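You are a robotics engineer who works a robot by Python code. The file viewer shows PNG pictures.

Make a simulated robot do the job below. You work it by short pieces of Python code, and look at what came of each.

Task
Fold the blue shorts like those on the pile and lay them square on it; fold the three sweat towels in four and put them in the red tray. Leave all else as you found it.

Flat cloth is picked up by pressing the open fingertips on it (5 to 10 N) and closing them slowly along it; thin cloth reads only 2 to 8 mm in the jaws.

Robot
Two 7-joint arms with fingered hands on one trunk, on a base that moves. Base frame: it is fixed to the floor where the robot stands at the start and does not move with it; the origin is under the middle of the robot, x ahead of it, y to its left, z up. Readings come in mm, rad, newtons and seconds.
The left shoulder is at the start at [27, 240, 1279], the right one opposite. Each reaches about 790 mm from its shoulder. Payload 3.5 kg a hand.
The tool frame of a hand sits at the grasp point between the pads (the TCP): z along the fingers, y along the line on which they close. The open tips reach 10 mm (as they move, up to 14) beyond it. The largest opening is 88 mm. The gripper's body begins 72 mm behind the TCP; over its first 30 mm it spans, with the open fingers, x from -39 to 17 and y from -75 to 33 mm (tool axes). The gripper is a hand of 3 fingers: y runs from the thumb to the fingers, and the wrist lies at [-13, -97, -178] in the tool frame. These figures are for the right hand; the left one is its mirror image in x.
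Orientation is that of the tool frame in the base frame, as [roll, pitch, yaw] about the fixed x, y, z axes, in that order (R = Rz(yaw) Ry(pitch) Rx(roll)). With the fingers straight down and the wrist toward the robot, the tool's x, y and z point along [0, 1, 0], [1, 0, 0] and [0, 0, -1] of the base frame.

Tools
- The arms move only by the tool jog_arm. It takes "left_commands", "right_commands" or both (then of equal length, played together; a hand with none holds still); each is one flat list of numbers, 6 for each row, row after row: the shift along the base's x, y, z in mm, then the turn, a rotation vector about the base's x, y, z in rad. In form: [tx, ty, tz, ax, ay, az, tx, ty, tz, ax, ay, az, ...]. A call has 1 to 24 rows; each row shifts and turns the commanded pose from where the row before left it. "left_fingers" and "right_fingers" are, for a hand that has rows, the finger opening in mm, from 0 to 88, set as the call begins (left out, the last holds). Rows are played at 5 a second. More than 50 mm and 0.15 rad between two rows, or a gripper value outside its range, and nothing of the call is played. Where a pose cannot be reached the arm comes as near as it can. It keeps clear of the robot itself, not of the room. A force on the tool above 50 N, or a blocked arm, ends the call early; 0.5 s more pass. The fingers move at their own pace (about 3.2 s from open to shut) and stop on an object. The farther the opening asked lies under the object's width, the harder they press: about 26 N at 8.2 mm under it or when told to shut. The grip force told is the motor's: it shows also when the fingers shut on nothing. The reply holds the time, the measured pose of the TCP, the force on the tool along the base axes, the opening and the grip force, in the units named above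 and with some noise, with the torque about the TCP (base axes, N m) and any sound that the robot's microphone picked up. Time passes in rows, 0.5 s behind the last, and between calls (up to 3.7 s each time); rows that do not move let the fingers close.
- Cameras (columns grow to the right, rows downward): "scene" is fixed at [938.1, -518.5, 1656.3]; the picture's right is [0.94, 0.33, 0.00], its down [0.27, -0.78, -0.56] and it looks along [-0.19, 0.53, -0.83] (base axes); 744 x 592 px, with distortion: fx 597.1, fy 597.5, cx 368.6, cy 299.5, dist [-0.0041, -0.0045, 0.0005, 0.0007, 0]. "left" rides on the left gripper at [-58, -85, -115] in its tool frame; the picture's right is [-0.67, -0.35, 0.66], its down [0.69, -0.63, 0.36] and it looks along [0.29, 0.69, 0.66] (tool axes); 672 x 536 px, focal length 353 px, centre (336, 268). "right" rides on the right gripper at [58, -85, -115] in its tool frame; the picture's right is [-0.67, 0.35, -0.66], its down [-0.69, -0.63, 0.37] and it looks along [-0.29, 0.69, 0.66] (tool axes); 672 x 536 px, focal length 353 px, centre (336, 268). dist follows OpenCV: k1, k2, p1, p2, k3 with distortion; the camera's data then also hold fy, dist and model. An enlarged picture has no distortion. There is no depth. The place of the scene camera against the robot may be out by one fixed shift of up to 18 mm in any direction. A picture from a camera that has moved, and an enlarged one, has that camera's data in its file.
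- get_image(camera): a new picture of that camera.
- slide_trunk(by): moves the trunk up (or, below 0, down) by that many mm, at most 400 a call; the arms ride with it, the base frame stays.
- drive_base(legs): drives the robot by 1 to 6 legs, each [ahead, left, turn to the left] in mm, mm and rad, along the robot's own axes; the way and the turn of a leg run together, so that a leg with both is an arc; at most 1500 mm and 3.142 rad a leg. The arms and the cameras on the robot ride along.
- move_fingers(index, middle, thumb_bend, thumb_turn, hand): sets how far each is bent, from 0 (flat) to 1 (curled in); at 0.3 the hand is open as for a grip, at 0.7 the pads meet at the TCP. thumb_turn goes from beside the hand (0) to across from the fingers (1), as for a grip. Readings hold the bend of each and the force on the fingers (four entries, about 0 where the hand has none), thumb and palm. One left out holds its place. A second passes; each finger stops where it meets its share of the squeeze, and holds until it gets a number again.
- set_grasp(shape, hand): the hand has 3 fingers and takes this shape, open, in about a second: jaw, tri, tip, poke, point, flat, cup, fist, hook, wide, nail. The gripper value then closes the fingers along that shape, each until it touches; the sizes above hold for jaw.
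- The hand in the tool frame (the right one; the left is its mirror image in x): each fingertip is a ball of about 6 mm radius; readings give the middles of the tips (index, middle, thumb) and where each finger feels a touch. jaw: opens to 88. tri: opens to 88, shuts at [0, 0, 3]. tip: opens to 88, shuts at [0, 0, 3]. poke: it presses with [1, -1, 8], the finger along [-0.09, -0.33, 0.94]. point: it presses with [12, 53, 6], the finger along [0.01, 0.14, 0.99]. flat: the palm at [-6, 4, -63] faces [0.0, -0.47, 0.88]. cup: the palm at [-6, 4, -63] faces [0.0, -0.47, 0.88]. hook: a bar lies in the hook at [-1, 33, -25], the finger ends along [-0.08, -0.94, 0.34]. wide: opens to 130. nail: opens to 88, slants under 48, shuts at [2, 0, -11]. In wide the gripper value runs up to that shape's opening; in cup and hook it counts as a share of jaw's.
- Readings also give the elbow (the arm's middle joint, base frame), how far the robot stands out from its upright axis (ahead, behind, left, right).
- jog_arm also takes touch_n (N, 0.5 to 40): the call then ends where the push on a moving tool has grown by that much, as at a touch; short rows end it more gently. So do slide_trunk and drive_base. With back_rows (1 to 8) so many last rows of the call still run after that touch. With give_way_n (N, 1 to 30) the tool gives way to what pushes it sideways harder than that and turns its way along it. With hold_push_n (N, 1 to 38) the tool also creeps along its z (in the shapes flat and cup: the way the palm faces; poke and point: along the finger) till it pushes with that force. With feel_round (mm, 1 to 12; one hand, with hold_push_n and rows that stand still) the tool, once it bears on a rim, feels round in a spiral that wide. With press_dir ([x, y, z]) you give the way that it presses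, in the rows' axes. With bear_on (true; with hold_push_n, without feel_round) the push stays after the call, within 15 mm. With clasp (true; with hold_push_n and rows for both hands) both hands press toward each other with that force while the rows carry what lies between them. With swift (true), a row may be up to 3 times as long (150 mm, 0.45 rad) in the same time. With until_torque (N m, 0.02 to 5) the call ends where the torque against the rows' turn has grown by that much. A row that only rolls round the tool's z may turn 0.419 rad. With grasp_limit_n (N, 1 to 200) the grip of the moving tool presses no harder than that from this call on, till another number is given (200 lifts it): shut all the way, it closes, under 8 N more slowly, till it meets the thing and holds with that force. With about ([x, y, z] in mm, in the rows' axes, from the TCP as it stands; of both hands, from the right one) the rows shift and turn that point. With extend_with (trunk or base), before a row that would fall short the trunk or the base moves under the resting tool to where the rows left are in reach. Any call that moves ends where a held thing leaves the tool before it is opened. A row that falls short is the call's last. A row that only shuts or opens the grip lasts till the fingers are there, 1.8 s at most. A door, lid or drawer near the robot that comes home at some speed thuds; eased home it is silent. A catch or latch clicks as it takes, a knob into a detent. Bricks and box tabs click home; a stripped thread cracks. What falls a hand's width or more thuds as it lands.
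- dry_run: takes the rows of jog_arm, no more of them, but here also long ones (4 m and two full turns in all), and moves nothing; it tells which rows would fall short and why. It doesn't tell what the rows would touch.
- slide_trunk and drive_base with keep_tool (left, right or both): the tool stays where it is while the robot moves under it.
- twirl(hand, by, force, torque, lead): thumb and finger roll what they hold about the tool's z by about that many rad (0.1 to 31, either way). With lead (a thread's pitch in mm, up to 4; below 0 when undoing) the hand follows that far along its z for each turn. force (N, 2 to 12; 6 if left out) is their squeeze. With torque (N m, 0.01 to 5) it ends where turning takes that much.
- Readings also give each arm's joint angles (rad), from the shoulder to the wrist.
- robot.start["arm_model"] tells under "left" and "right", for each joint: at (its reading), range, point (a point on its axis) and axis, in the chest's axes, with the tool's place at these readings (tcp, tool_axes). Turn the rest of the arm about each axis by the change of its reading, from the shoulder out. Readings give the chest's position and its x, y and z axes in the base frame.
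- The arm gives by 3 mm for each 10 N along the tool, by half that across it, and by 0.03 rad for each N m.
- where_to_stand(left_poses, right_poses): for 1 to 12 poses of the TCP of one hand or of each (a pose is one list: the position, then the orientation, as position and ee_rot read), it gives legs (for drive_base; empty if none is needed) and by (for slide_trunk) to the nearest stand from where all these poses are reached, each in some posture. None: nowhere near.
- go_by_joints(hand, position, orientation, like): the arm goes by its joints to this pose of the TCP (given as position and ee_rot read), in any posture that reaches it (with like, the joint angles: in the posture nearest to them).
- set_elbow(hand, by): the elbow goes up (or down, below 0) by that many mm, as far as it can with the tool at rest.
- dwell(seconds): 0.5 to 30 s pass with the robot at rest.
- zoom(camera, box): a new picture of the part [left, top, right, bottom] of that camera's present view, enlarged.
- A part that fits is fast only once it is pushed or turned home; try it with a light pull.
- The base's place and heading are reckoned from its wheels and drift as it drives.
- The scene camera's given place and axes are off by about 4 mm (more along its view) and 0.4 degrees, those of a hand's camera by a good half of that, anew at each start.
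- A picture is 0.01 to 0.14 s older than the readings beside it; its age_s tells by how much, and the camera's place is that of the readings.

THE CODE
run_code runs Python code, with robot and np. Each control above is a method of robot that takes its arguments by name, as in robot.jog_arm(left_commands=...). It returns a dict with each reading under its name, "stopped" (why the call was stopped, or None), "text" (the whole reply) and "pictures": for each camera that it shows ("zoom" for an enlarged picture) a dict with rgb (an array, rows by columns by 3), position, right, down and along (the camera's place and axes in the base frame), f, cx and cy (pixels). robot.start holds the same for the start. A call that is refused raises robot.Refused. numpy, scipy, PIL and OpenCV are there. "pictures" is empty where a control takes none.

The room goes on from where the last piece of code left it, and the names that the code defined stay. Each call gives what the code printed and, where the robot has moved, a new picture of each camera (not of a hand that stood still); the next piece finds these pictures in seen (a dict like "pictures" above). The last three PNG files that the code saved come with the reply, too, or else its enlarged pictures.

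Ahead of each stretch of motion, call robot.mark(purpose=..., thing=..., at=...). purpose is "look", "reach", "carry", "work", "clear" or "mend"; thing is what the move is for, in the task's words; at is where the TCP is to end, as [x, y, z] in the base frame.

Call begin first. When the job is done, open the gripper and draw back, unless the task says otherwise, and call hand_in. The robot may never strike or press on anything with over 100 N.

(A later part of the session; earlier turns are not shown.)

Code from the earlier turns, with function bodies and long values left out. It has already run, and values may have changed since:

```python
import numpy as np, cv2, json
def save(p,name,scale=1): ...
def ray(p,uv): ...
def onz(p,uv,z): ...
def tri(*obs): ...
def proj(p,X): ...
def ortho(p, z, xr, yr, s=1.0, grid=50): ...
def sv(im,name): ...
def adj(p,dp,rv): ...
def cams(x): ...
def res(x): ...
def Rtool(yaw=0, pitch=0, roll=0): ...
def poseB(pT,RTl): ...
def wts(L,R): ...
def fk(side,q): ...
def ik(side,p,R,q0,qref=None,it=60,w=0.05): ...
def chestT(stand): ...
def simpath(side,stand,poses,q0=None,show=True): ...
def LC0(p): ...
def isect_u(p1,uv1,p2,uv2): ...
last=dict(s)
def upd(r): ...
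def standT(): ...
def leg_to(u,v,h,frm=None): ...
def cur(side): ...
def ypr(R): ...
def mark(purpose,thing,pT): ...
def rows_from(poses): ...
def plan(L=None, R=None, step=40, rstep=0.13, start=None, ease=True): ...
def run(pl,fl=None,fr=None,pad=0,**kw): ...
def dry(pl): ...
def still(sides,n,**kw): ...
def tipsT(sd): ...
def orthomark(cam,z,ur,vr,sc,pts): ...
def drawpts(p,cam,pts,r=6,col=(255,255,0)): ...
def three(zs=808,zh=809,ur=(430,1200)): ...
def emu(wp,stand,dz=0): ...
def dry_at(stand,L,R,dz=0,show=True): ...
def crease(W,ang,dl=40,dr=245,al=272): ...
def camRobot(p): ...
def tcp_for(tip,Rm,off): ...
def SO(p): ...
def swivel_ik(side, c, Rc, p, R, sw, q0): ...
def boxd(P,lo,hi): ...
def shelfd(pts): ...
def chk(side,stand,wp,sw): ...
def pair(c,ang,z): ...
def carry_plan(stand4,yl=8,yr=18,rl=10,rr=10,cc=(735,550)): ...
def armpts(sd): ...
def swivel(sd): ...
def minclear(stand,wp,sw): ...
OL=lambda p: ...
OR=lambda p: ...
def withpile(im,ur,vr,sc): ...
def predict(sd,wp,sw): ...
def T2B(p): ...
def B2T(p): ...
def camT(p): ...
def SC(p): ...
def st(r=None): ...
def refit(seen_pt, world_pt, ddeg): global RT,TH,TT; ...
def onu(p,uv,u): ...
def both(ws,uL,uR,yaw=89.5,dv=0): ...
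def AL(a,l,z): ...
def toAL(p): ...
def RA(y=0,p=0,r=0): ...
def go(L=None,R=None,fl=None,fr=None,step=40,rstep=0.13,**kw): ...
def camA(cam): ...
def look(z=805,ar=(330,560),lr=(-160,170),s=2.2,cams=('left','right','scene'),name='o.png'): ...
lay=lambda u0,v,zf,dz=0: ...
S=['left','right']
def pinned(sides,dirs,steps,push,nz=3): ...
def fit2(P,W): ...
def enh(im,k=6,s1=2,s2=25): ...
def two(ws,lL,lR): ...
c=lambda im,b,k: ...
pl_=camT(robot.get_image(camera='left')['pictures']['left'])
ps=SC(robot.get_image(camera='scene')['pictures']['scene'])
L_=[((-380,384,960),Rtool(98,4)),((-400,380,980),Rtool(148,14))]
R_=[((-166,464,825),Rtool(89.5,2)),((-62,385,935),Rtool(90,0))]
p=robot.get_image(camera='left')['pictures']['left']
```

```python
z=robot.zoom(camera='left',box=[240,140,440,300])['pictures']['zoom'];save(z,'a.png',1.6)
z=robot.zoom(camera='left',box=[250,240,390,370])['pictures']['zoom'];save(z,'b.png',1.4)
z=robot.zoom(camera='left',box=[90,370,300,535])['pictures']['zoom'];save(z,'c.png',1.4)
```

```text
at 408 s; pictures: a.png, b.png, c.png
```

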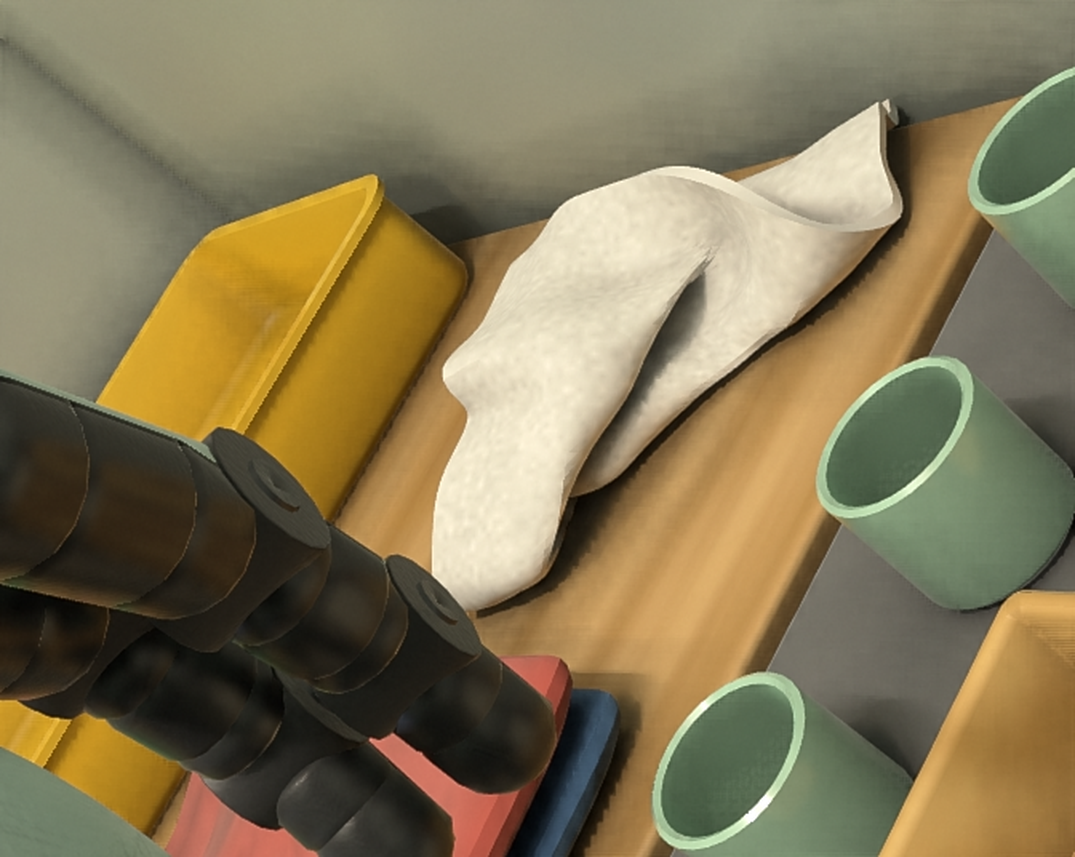

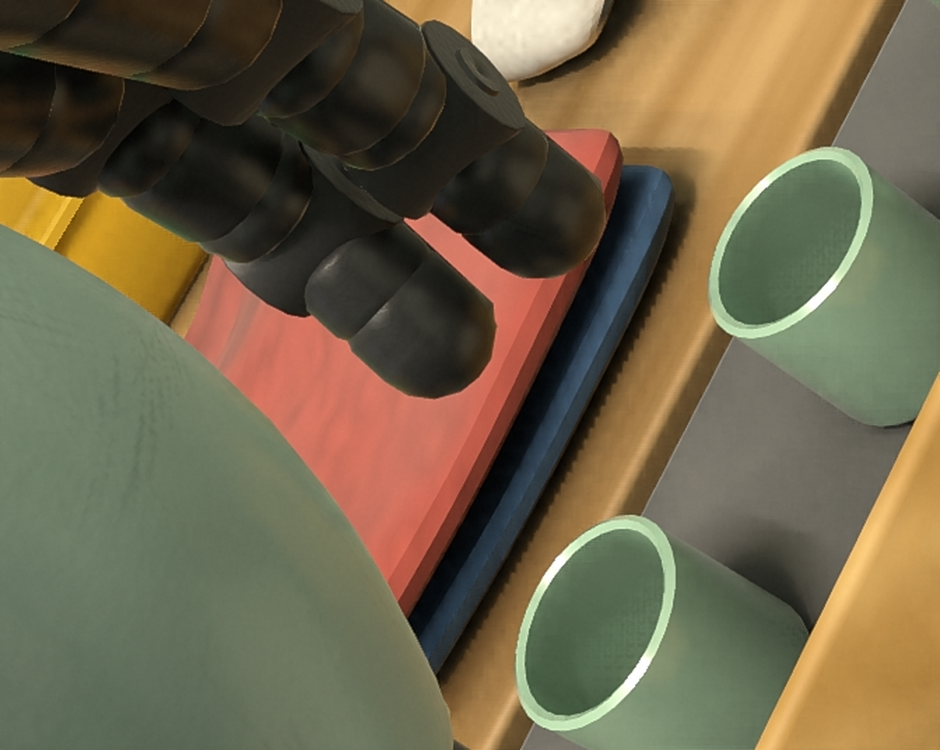

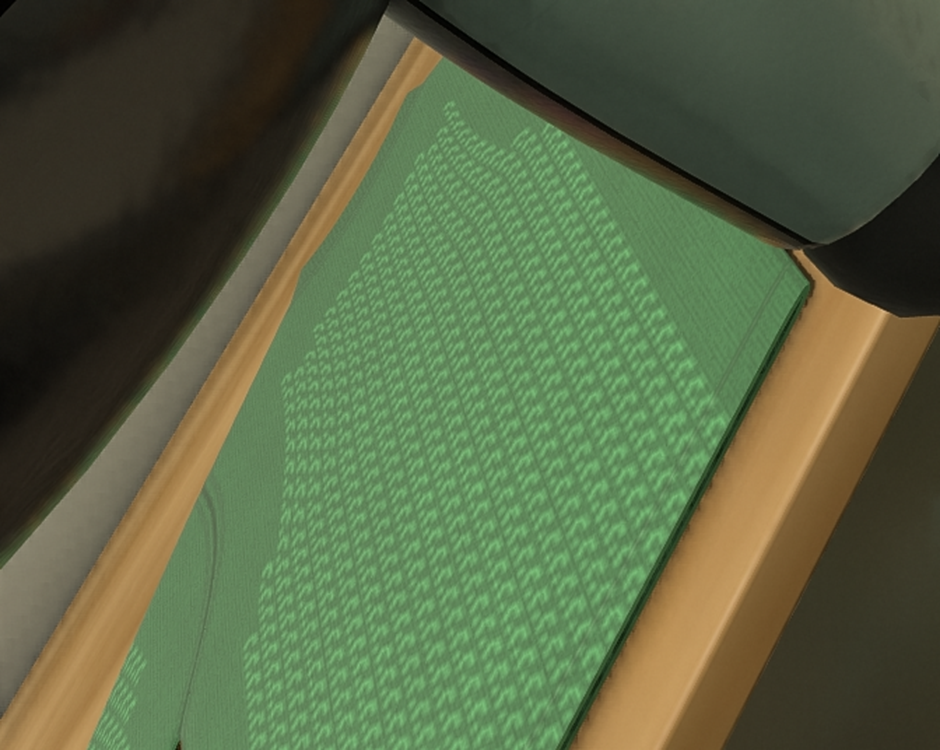

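```python
mark('mend','red cloth from the bench',(690,-200,935))
r=go([(AL(430,200,945),RA(0,2))],None,step=40,fl=45)
mid=(72,-22,36)
legs=[leg_to(*mid),leg_to(303,17,-17.5,frm=mid)];print(legs)
r=upd(robot.drive_base(legs=legs));st(r)
```

```text
stopped: None t 410.3
stand [-156.   -61.1   90.5] chest z 1212.8
left [-360.9  367.2  945.4] [90.5  2.2  0. ] F [1.2 0.3 0.3] gap 44.7 grip 0.1 elb [-553.   88.  980.] q [ 0.39  0.61 -0.36  2.26  1.01 -2.06  1.41]
right [-61.2 384.3 933.2] [89.9 -0.   0.2] F [-2.3  0.7 -0.9] gap 50.5 grip 0.1 elb [157. 143. 969.] q [ 0.55  0.36 -0.56  2.09  0.92 -2.22  1.6 ]
[[142.81061871853703, -193.2149639759177, -0.9518627013071882], [242.99720450393096, 1.4120681910941741, -0.9337511498169663]]
stopped: None t 415.9
stand [288.9  27.8 -14.3] chest z 1212.8
left [761.  115.2 945.8] [-14.1   2.2   0. ] F [ 0.2 -0.4 -1.1] gap 44.7 grip 0.0 elb [540. 372. 980.] q [ 0.39  0.61 -0.36  2.26  1.02 -2.06  1.41]
right [ 701.1 -179.5  932.9] [-14.8  -0.    0.1] F [0.1 1.5 1.2] gap 50.5 grip 0.1 elb [ 412. -329.  969.] q [ 0.55  0.36 -0.56  2.09  0.92 -2.22  1.6 ]
at 416 s; pictures: scene, right, left
```

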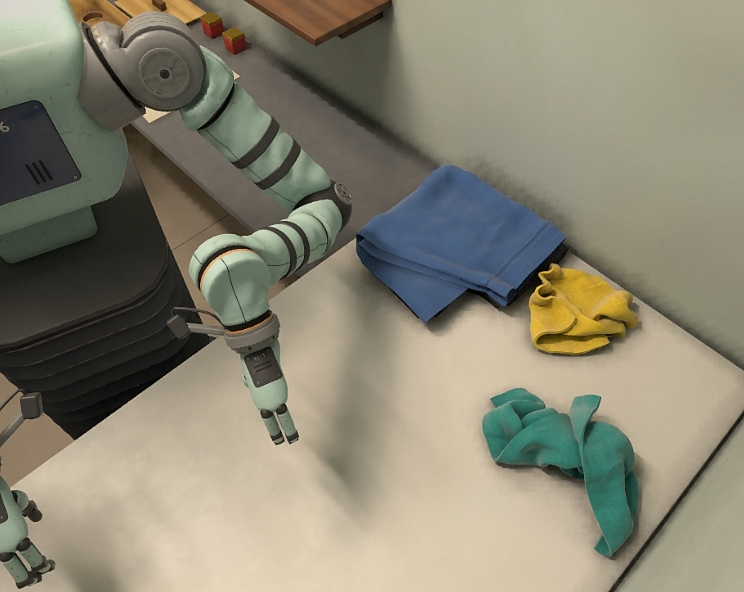

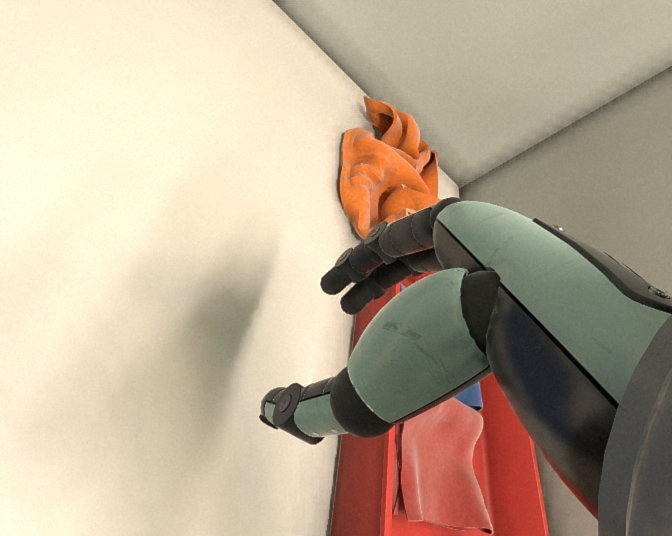

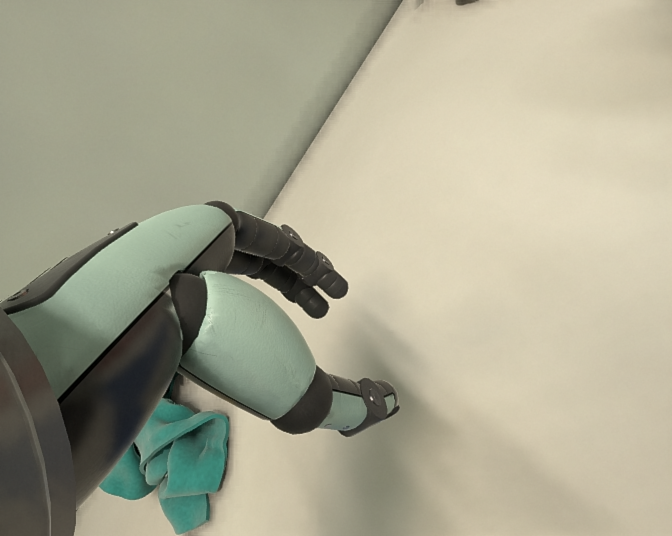

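```python
p=robot.get_image(camera='scene')['pictures']['scene']
save(p,'sc.png',2)
print(standT())
```

```text
(np.float64(288.88770459455253), np.float64(27.815184522453016), np.float64(-14.31356104811707))
at 416 s; pictures: sc.png
```

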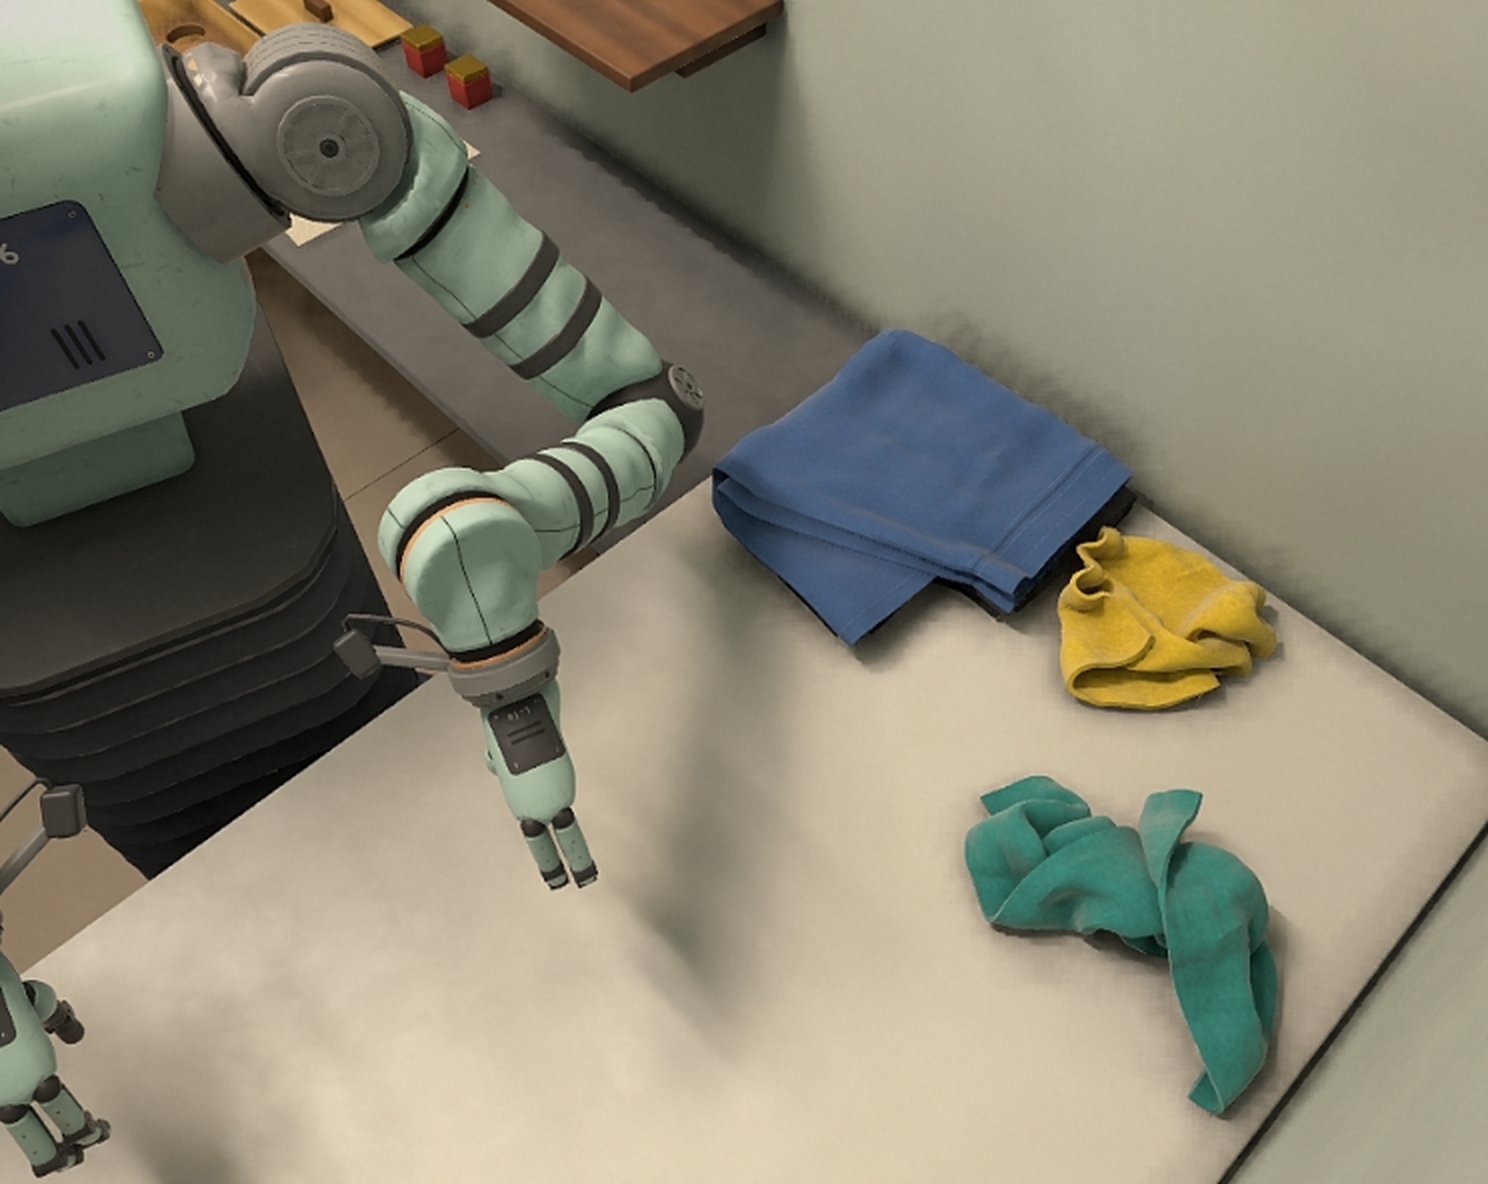

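```python
pl_=robot.get_image(camera='left')['pictures']['left'];pr_=robot.get_image(camera='right')['pictures']['right']
save(pl_,'l.png',1.6);save(pr_,'r.png',2)
cs=SC(p)
st()
for sd in S:
    t=tipsT(sd);print(sd,t.round(1),(proj(cs,t)*2).round())
print(proj(camT(pr_),np.array([[882.6,-331.6,861],[1200,-564,802.5]]))*2)
```

```text
stand [288.9  27.8 -14.3] chest z 1212.8
left [761.  115.2 945.8] [-14.1   2.2   0. ] F [ 0.2 -0.4 -1.1] gap 44.7 grip 0.0 elb [540. 372. 980.] q [ 0.39  0.61 -0.36  2.26  1.02 -2.06  1.41]
right [ 701.1 -179.5  932.9] [-14.8  -0.    0.1] F [0.1 1.5 1.2] gap 50.5 grip 0.1 elb [ 412. -329.  969.] q [ 0.55  0.36 -0.56  2.09  0.92 -2.22  1.6 ]
left [[787.1 103.9 944.1]
 [790.2 116.5 944. ]
 [732.9 122.  941.8]] [[588. 843.]
 [606. 834.]
 [557. 772.]]
right [[ 731.8 -182.7  930.6]
 [ 729.4 -195.6  929.6]
 [ 670.3 -171.   930.3]] [[ 148. 1107.]
 [ 126. 1121.]
 [ 116. 1015.]]
[[838.3038916  514.05881548]
 [945.00185671 413.94626054]]
at 416 s; pictures: l.png, r.png
```

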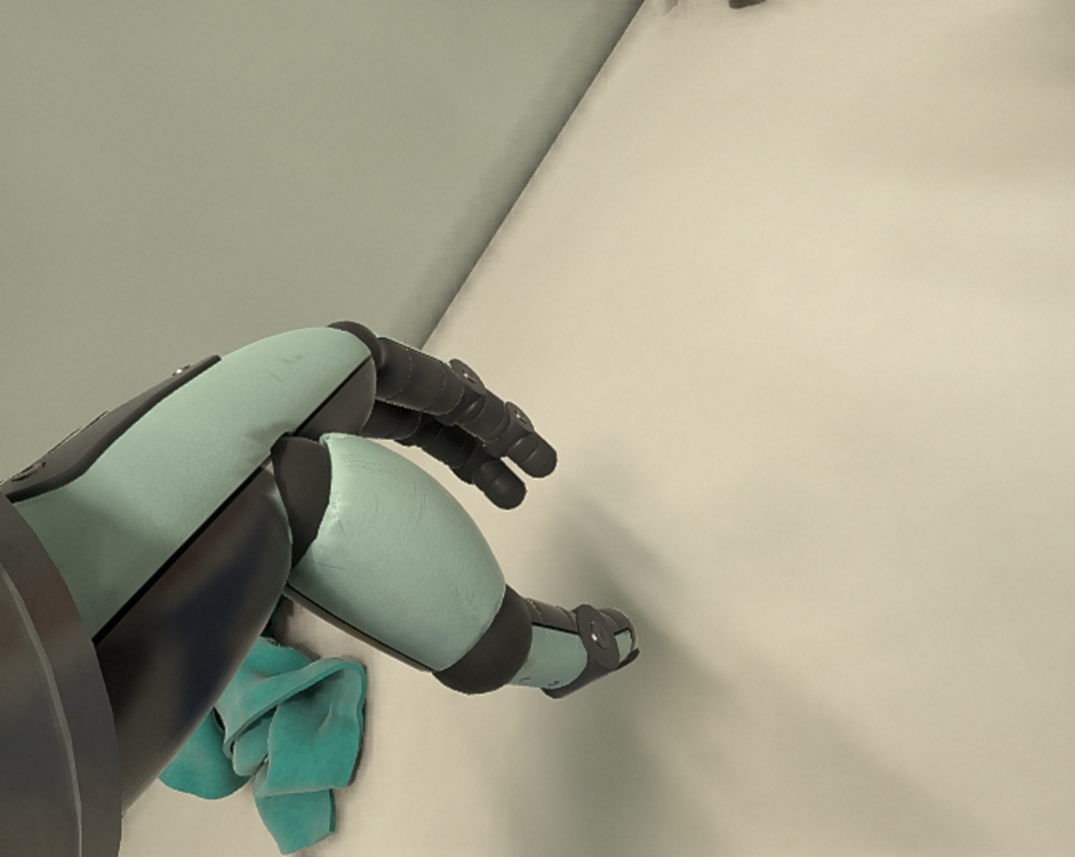

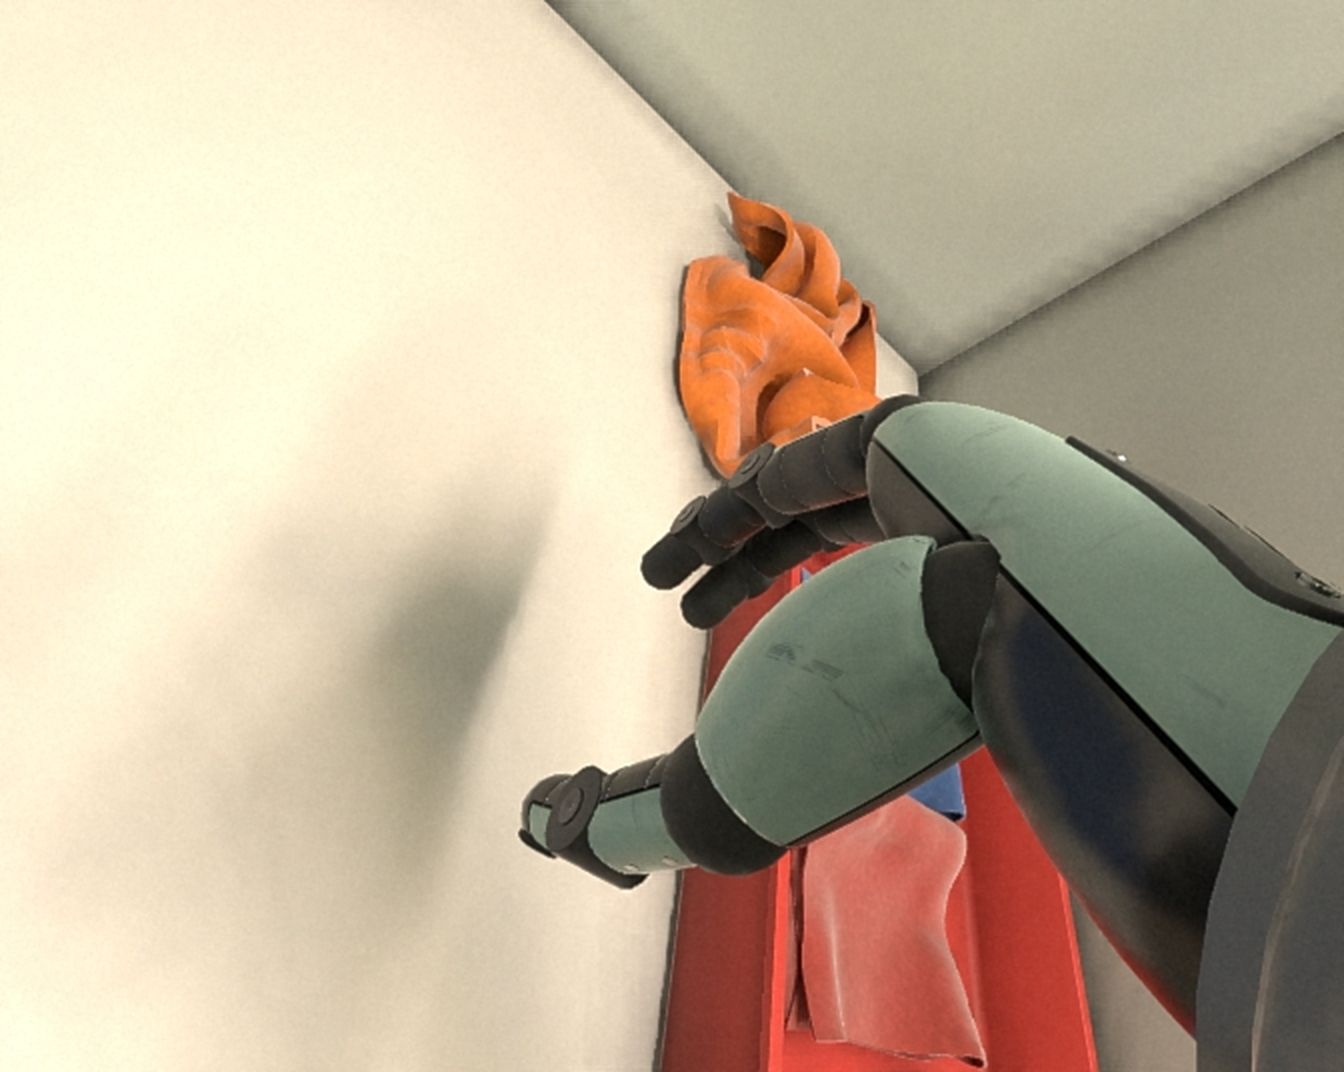

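```python
z1=robot.zoom(camera='scene',box=[240,400,320,464])['pictures']['zoom'];z2=robot.zoom(camera='scene',box=[0,500,115,592])['pictures']['zoom']
save(z1,'z1.png',1);save(z2,'z2.png',1)
print(z1['rgb'].shape)
print(onz(camT(pr_),(917/2,376/2),802.5))
```

```text
(590, 744, 3)
[1214.89003059 -516.72535181  802.5       ]
at 416 s; pictures: z1.png, z2.png
```

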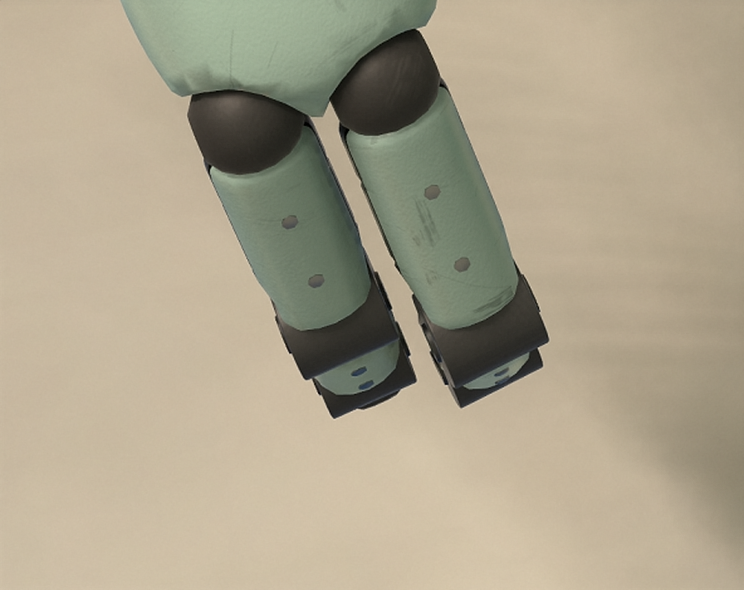

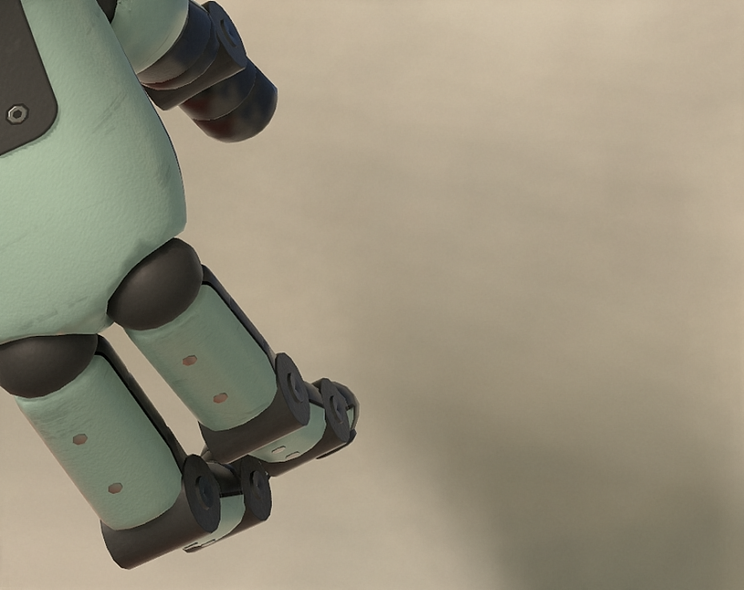

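```python
tl=tipsT('left');tr=tipsT('right')
P=[tl[0],tl[1],tr[0],tr[2],[1214.9,-516.7,0]]
W=[onz(SC(z1),(368,368),tl[0][2]),onz(SC(z1),(485,350),tl[1][2]),onz(SC(z2),(320,415),tr[0][2]),onz(SC(z2),(238,103),tr[2][2]),[1200,-564,0]]
print(np.round(W,1))
f=fit2(P,W);refit(*f);st()
c=camT(pr_)
sv(np.hstack([ortho(c,810,(560,1220),(-600,-200),1.5),ortho(c,861,(560,1220),(-600,-200),1.5)]),'o.png')
```

```text
[[ 793.6   75.1  944.1]
 [ 802.6   88.4  944. ]
 [ 723.3 -209.4  930.6]
 [ 661.6 -195.   930.3]
 [1200.  -564.     0. ]]
ddeg 2.4 res [[0.7, -0.2], [-4.7, -1.2], [3.8, 0.4], [4.5, 0.2], [-4.3, 0.8]]
stand [293.3  19.7 -16.7] chest z 1212.8
left [768.6  87.3 945.8] [-16.5   2.2  -0. ] F [ 0.2 -0.4 -1.1] gap 44.7 grip 0.0 elb [559. 353. 980.] q [ 0.39  0.61 -0.36  2.26  1.02 -2.06  1.41]
right [ 696.6 -204.7  932.9] [-17.2  -0.    0.1] F [0.1 1.5 1.2] gap 50.5 grip 0.1 elb [ 402. -342.  969.] q [ 0.55  0.36 -0.56  2.09  0.92 -2.22  1.6 ]
at 416 s; pictures: o.png
```

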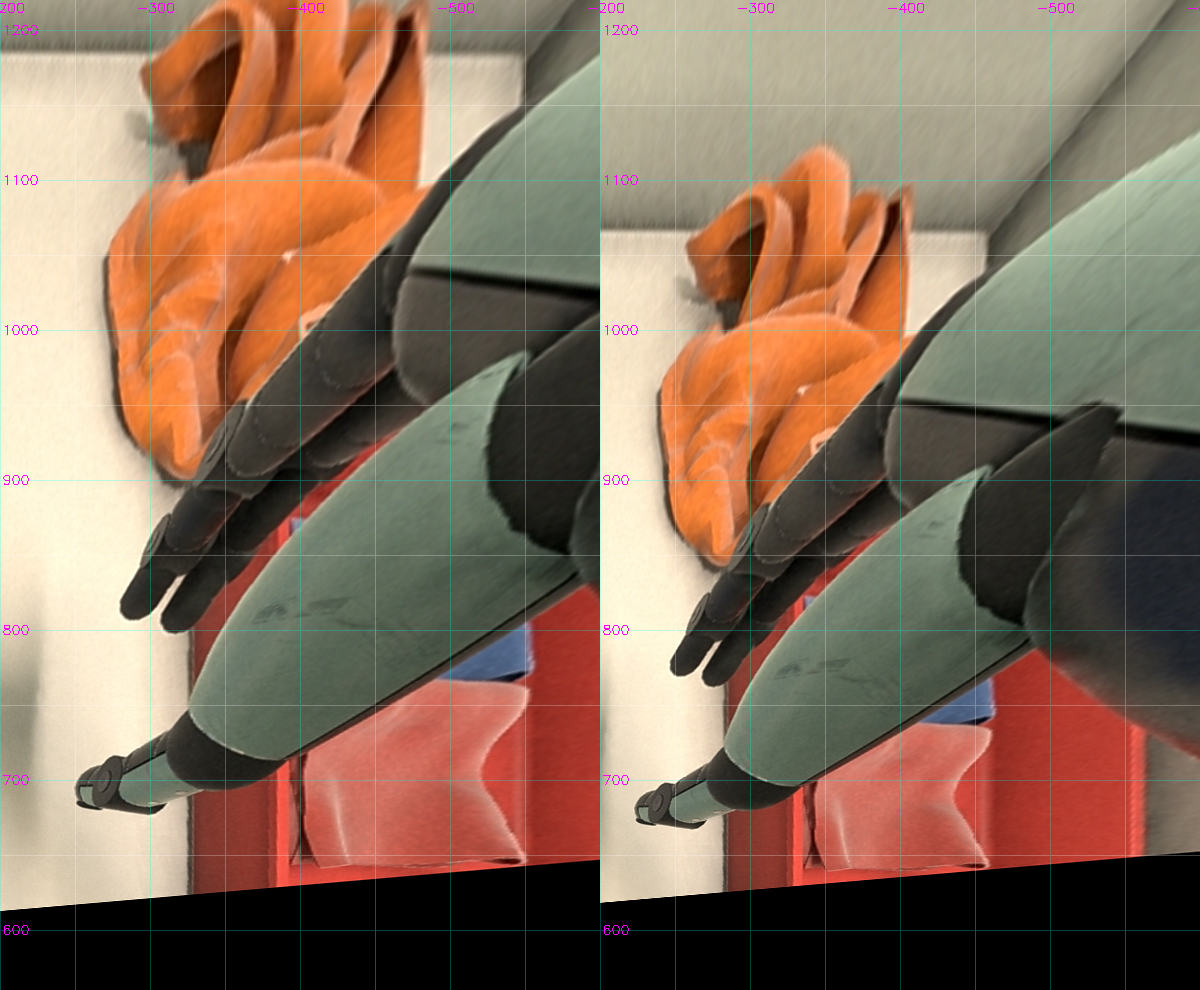

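```python
z=robot.zoom(camera='right',box=[370,380,540,536])['pictures']['zoom'];save(z,'z1.png',1.5)
print(swivel('right'))
wp=[((680,-330,935),Rtool(-8)),((668,-462,895),Rtool(0))]
try: print(predict('right',wp,swivel('right')))
except Exception as e: print(e)
```

```text
33.5155033825657
right [ 680 -330  935] e 0 sw 34 E [ 341. -387.  969.] W [ 582. -329. 1113.] shelf 787
right [ 668 -462  895] e 0 sw 34 E [ 307. -412.  979.] W [ 571. -475. 1073.] shelf 787
None
at 416 s; pictures: z1.png
```

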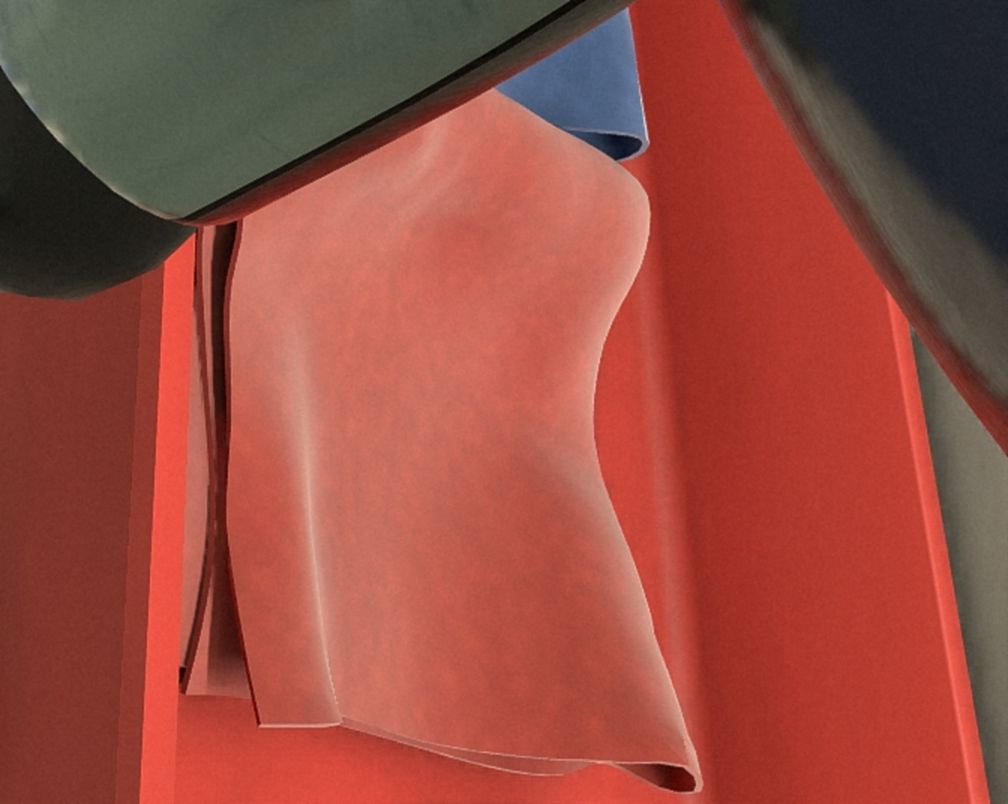

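```python
zc0=camT(z)
mark('mend','thin red cloth (not a sweat towel), back to the bench',(672,-462,880))
r=go(R=[((684,-330,930),Rtool(-8)),((672,-450,905),Rtool(0)),((672,-462,880),Rtool(0))],fr=45)
pr_=robot.get_image(camera='right')['pictures']['right'];save(pr_,'r.png',2)
```

```text
stopped: None t 418.5
stand [293.3  19.7 -16.7] chest z 1212.6
left [767.7  86.7 946.2] [-16.5   2.2  -0. ] F [1.  0.9 0.5] gap 44.7 grip 0.0 elb [559. 353. 980.] q [ 0.39  0.61 -0.36  2.26  1.02 -2.06  1.42]
right [ 671.4 -461.6  880.2] [-0.1  0.1  0.3] F [0.3 1.  0.8] gap 45.2 grip 0.0 elb [ 289. -456. 1021.] q [ 0.3   0.85 -0.14  1.72  1.25 -1.32  0.39]
at 419 s; pictures: scene, right, r.png
```

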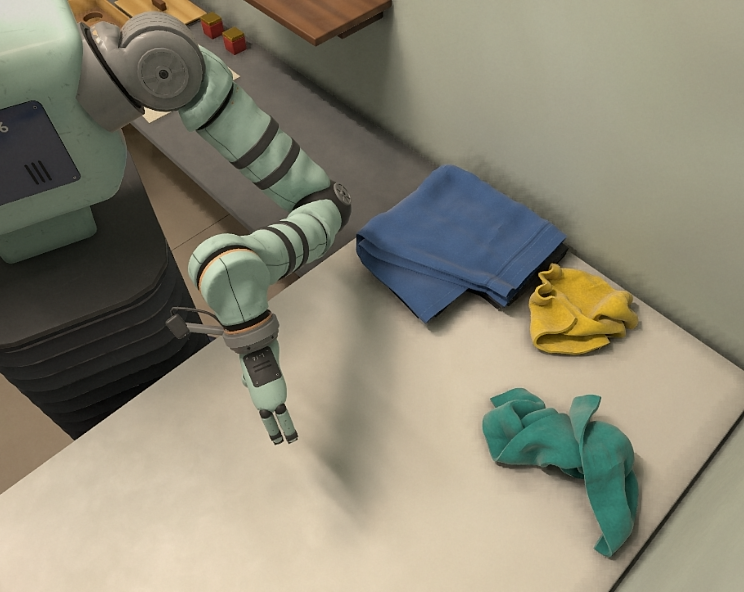

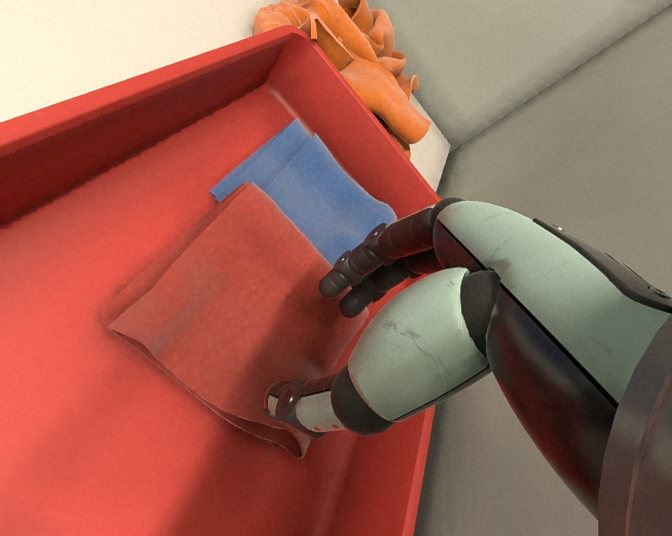

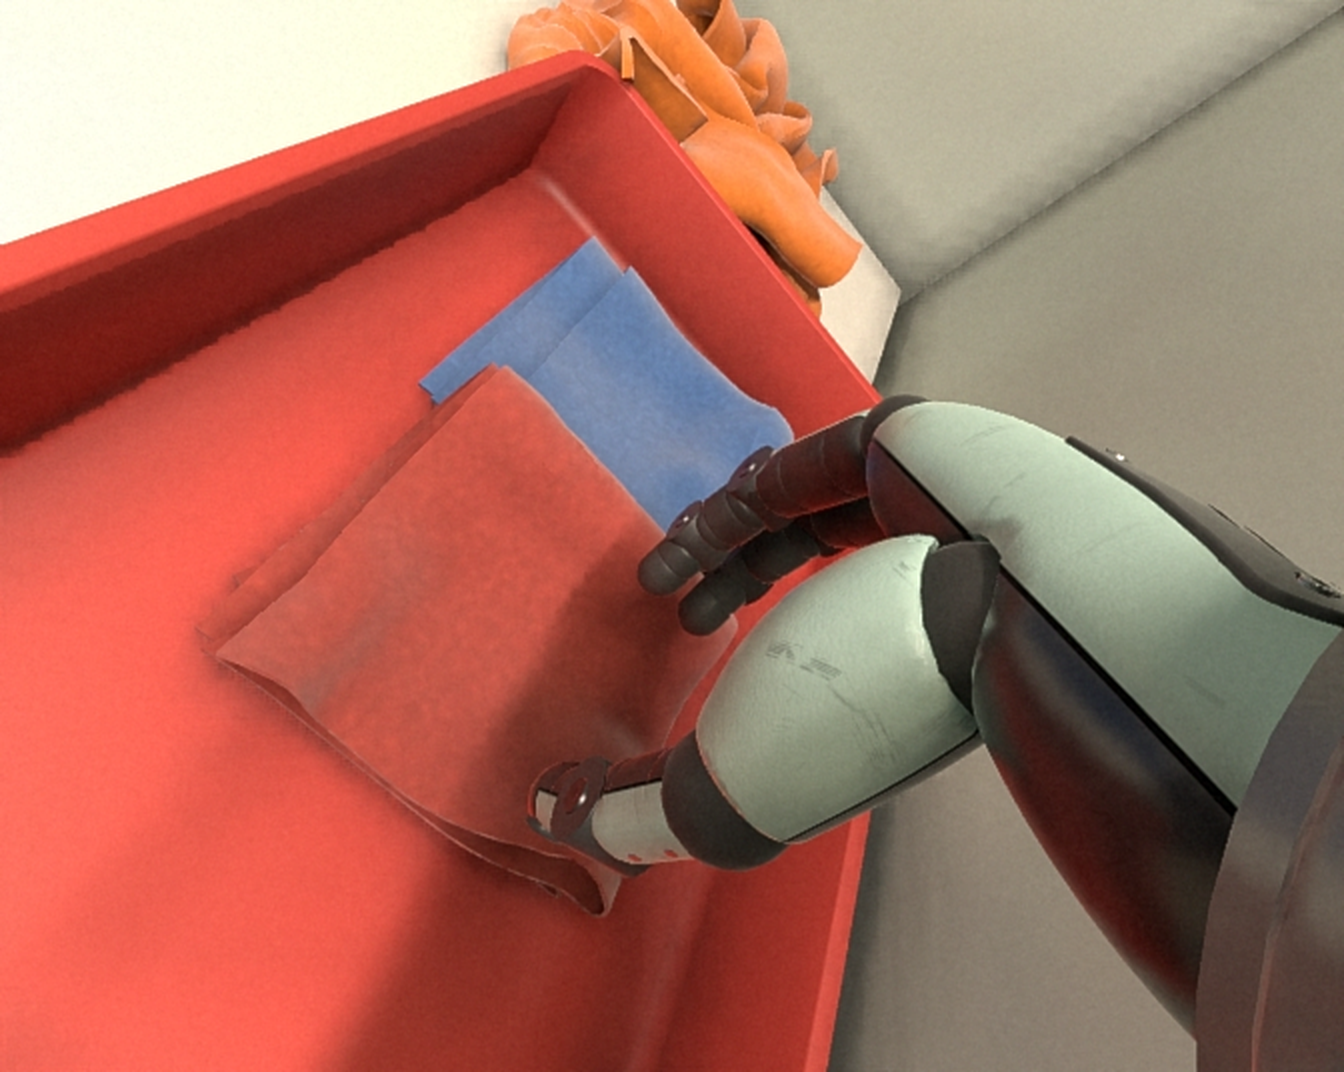

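```python
c1=camT(pr_)
print(tri((zc0,(259/1.5,725/1.5)),(c1,(217/2,654/2))))
print(tri((zc0,(700/1.5,792/1.5)),(c1,(603/2,916/2))))
print(tri((zc0,(186/1.5,694/1.5)),(c1,(197/2,628/2))))
z=robot.zoom(camera='right',box=[80,280,340,480])['pictures']['zoom'];save(z,'z1.png',1.8)
sv(ortho(c1,815,(600,900),(-570,-320),3),'o.png')
```

```text
(array([ 641.2, -398.5,  821.9]), [0.3, 0.3])
(array([ 642.7, -506.4,  834. ]), [0.6, 0.6])
(array([ 644.6, -391.1,  813.8]), [1.3, 1.3])
at 419 s; pictures: z1.png, o.png
```

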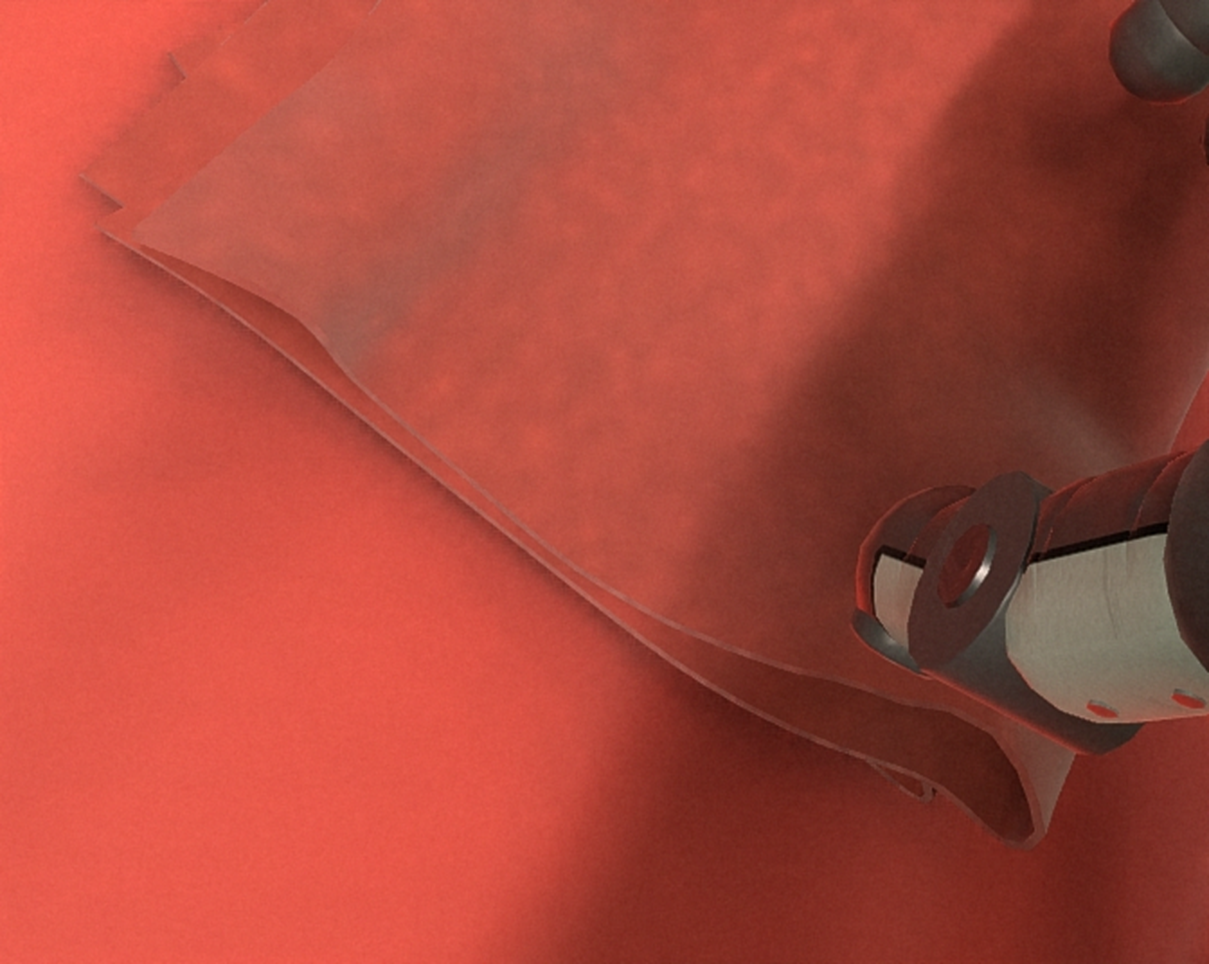

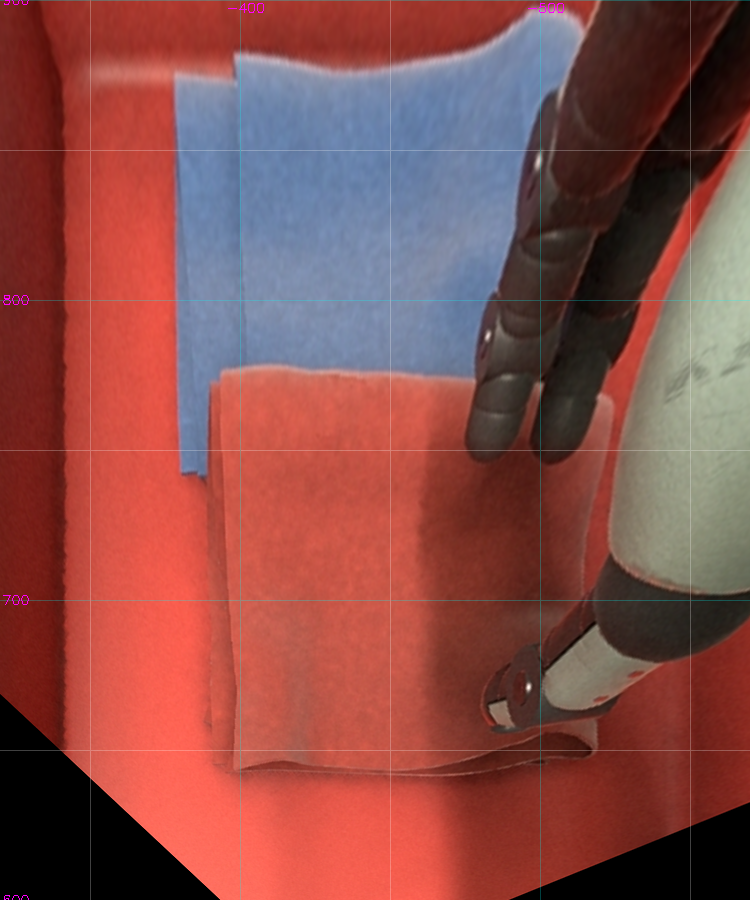

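```python
mark('mend','thin red cloth, back to the bench',(677,-466,820))
r=go(R=[((677,-466,850),Rtool(0)),((677,-466,823),Rtool(0))],step=25)
r=still(['right'],5,hold_push_n=5);st(r)
print(r.get('right_finger forces'),r.get('right_touch'))
r=still(['right'],11,hold_push_n=5,right_fingers=0);st(r)
z=robot.zoom(camera='right',box=[130,180,450,440])['pictures']['zoom'];save(z,'z1.png',1.6)
```

```text
stopped: None t 419.8
stand [293.3  19.7 -16.7] chest z 1212.6
left [767.8  86.7 946.2] [-16.5   2.2  -0. ] F [1.  0.8 0.5] gap 44.7 grip 0.1 elb [559. 353. 980.] q [ 0.39  0.61 -0.36  2.26  1.02 -2.06  1.42]
right [ 677.7 -465.7  823.1] [ 0.  -0.1 -0.1] F [-0.5  1.   0.5] gap 45.2 grip 0.0 elb [ 294. -439. 1002.] q [ 0.3   0.77 -0.19  1.57  1.15 -1.18  0.25]
stopped: None t 421.0
stand [293.3  19.7 -16.7] chest z 1212.6
left [767.8  86.8 946.2] [-16.5   2.2  -0. ] F [1.  0.8 0.5] gap 44.7 grip 0.1 elb [559. 353. 980.] q [ 0.39  0.61 -0.36  2.26  1.02 -2.06  1.42]
right [ 677.6 -465.7  818.1] [ 0.  -0.  -0.2] F [0.5 2.1 1.8] gap 45.2 grip 0.0 elb [ 295. -437. 1001.] q [ 0.3   0.76 -0.2   1.56  1.14 -1.16  0.24]
[0.0, 0.0, 0.1, 0.0, 0.1, 0.0] None
stopped: None t 425.5
stand [293.4  19.7 -16.7] chest z 1212.6
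left [767.7  87.4 946.3] [-16.5   2.2  -0. ] F [1.  0.8 0.4] gap 44.7 grip 0.2 elb [559. 353. 980.] q [ 0.39  0.61 -0.36  2.26  1.02 -2.06  1.41]
right [ 677.7 -465.5  819.8] [ 0.   0.  -0.3] F [-1.   2.1  5. ] gap 0.0 grip 26.2 elb [ 295. -437. 1001.] q [ 0.3   0.76 -0.2   1.56  1.15 -1.16  0.24]
at 425 s; pictures: scene, right, z1.png
```

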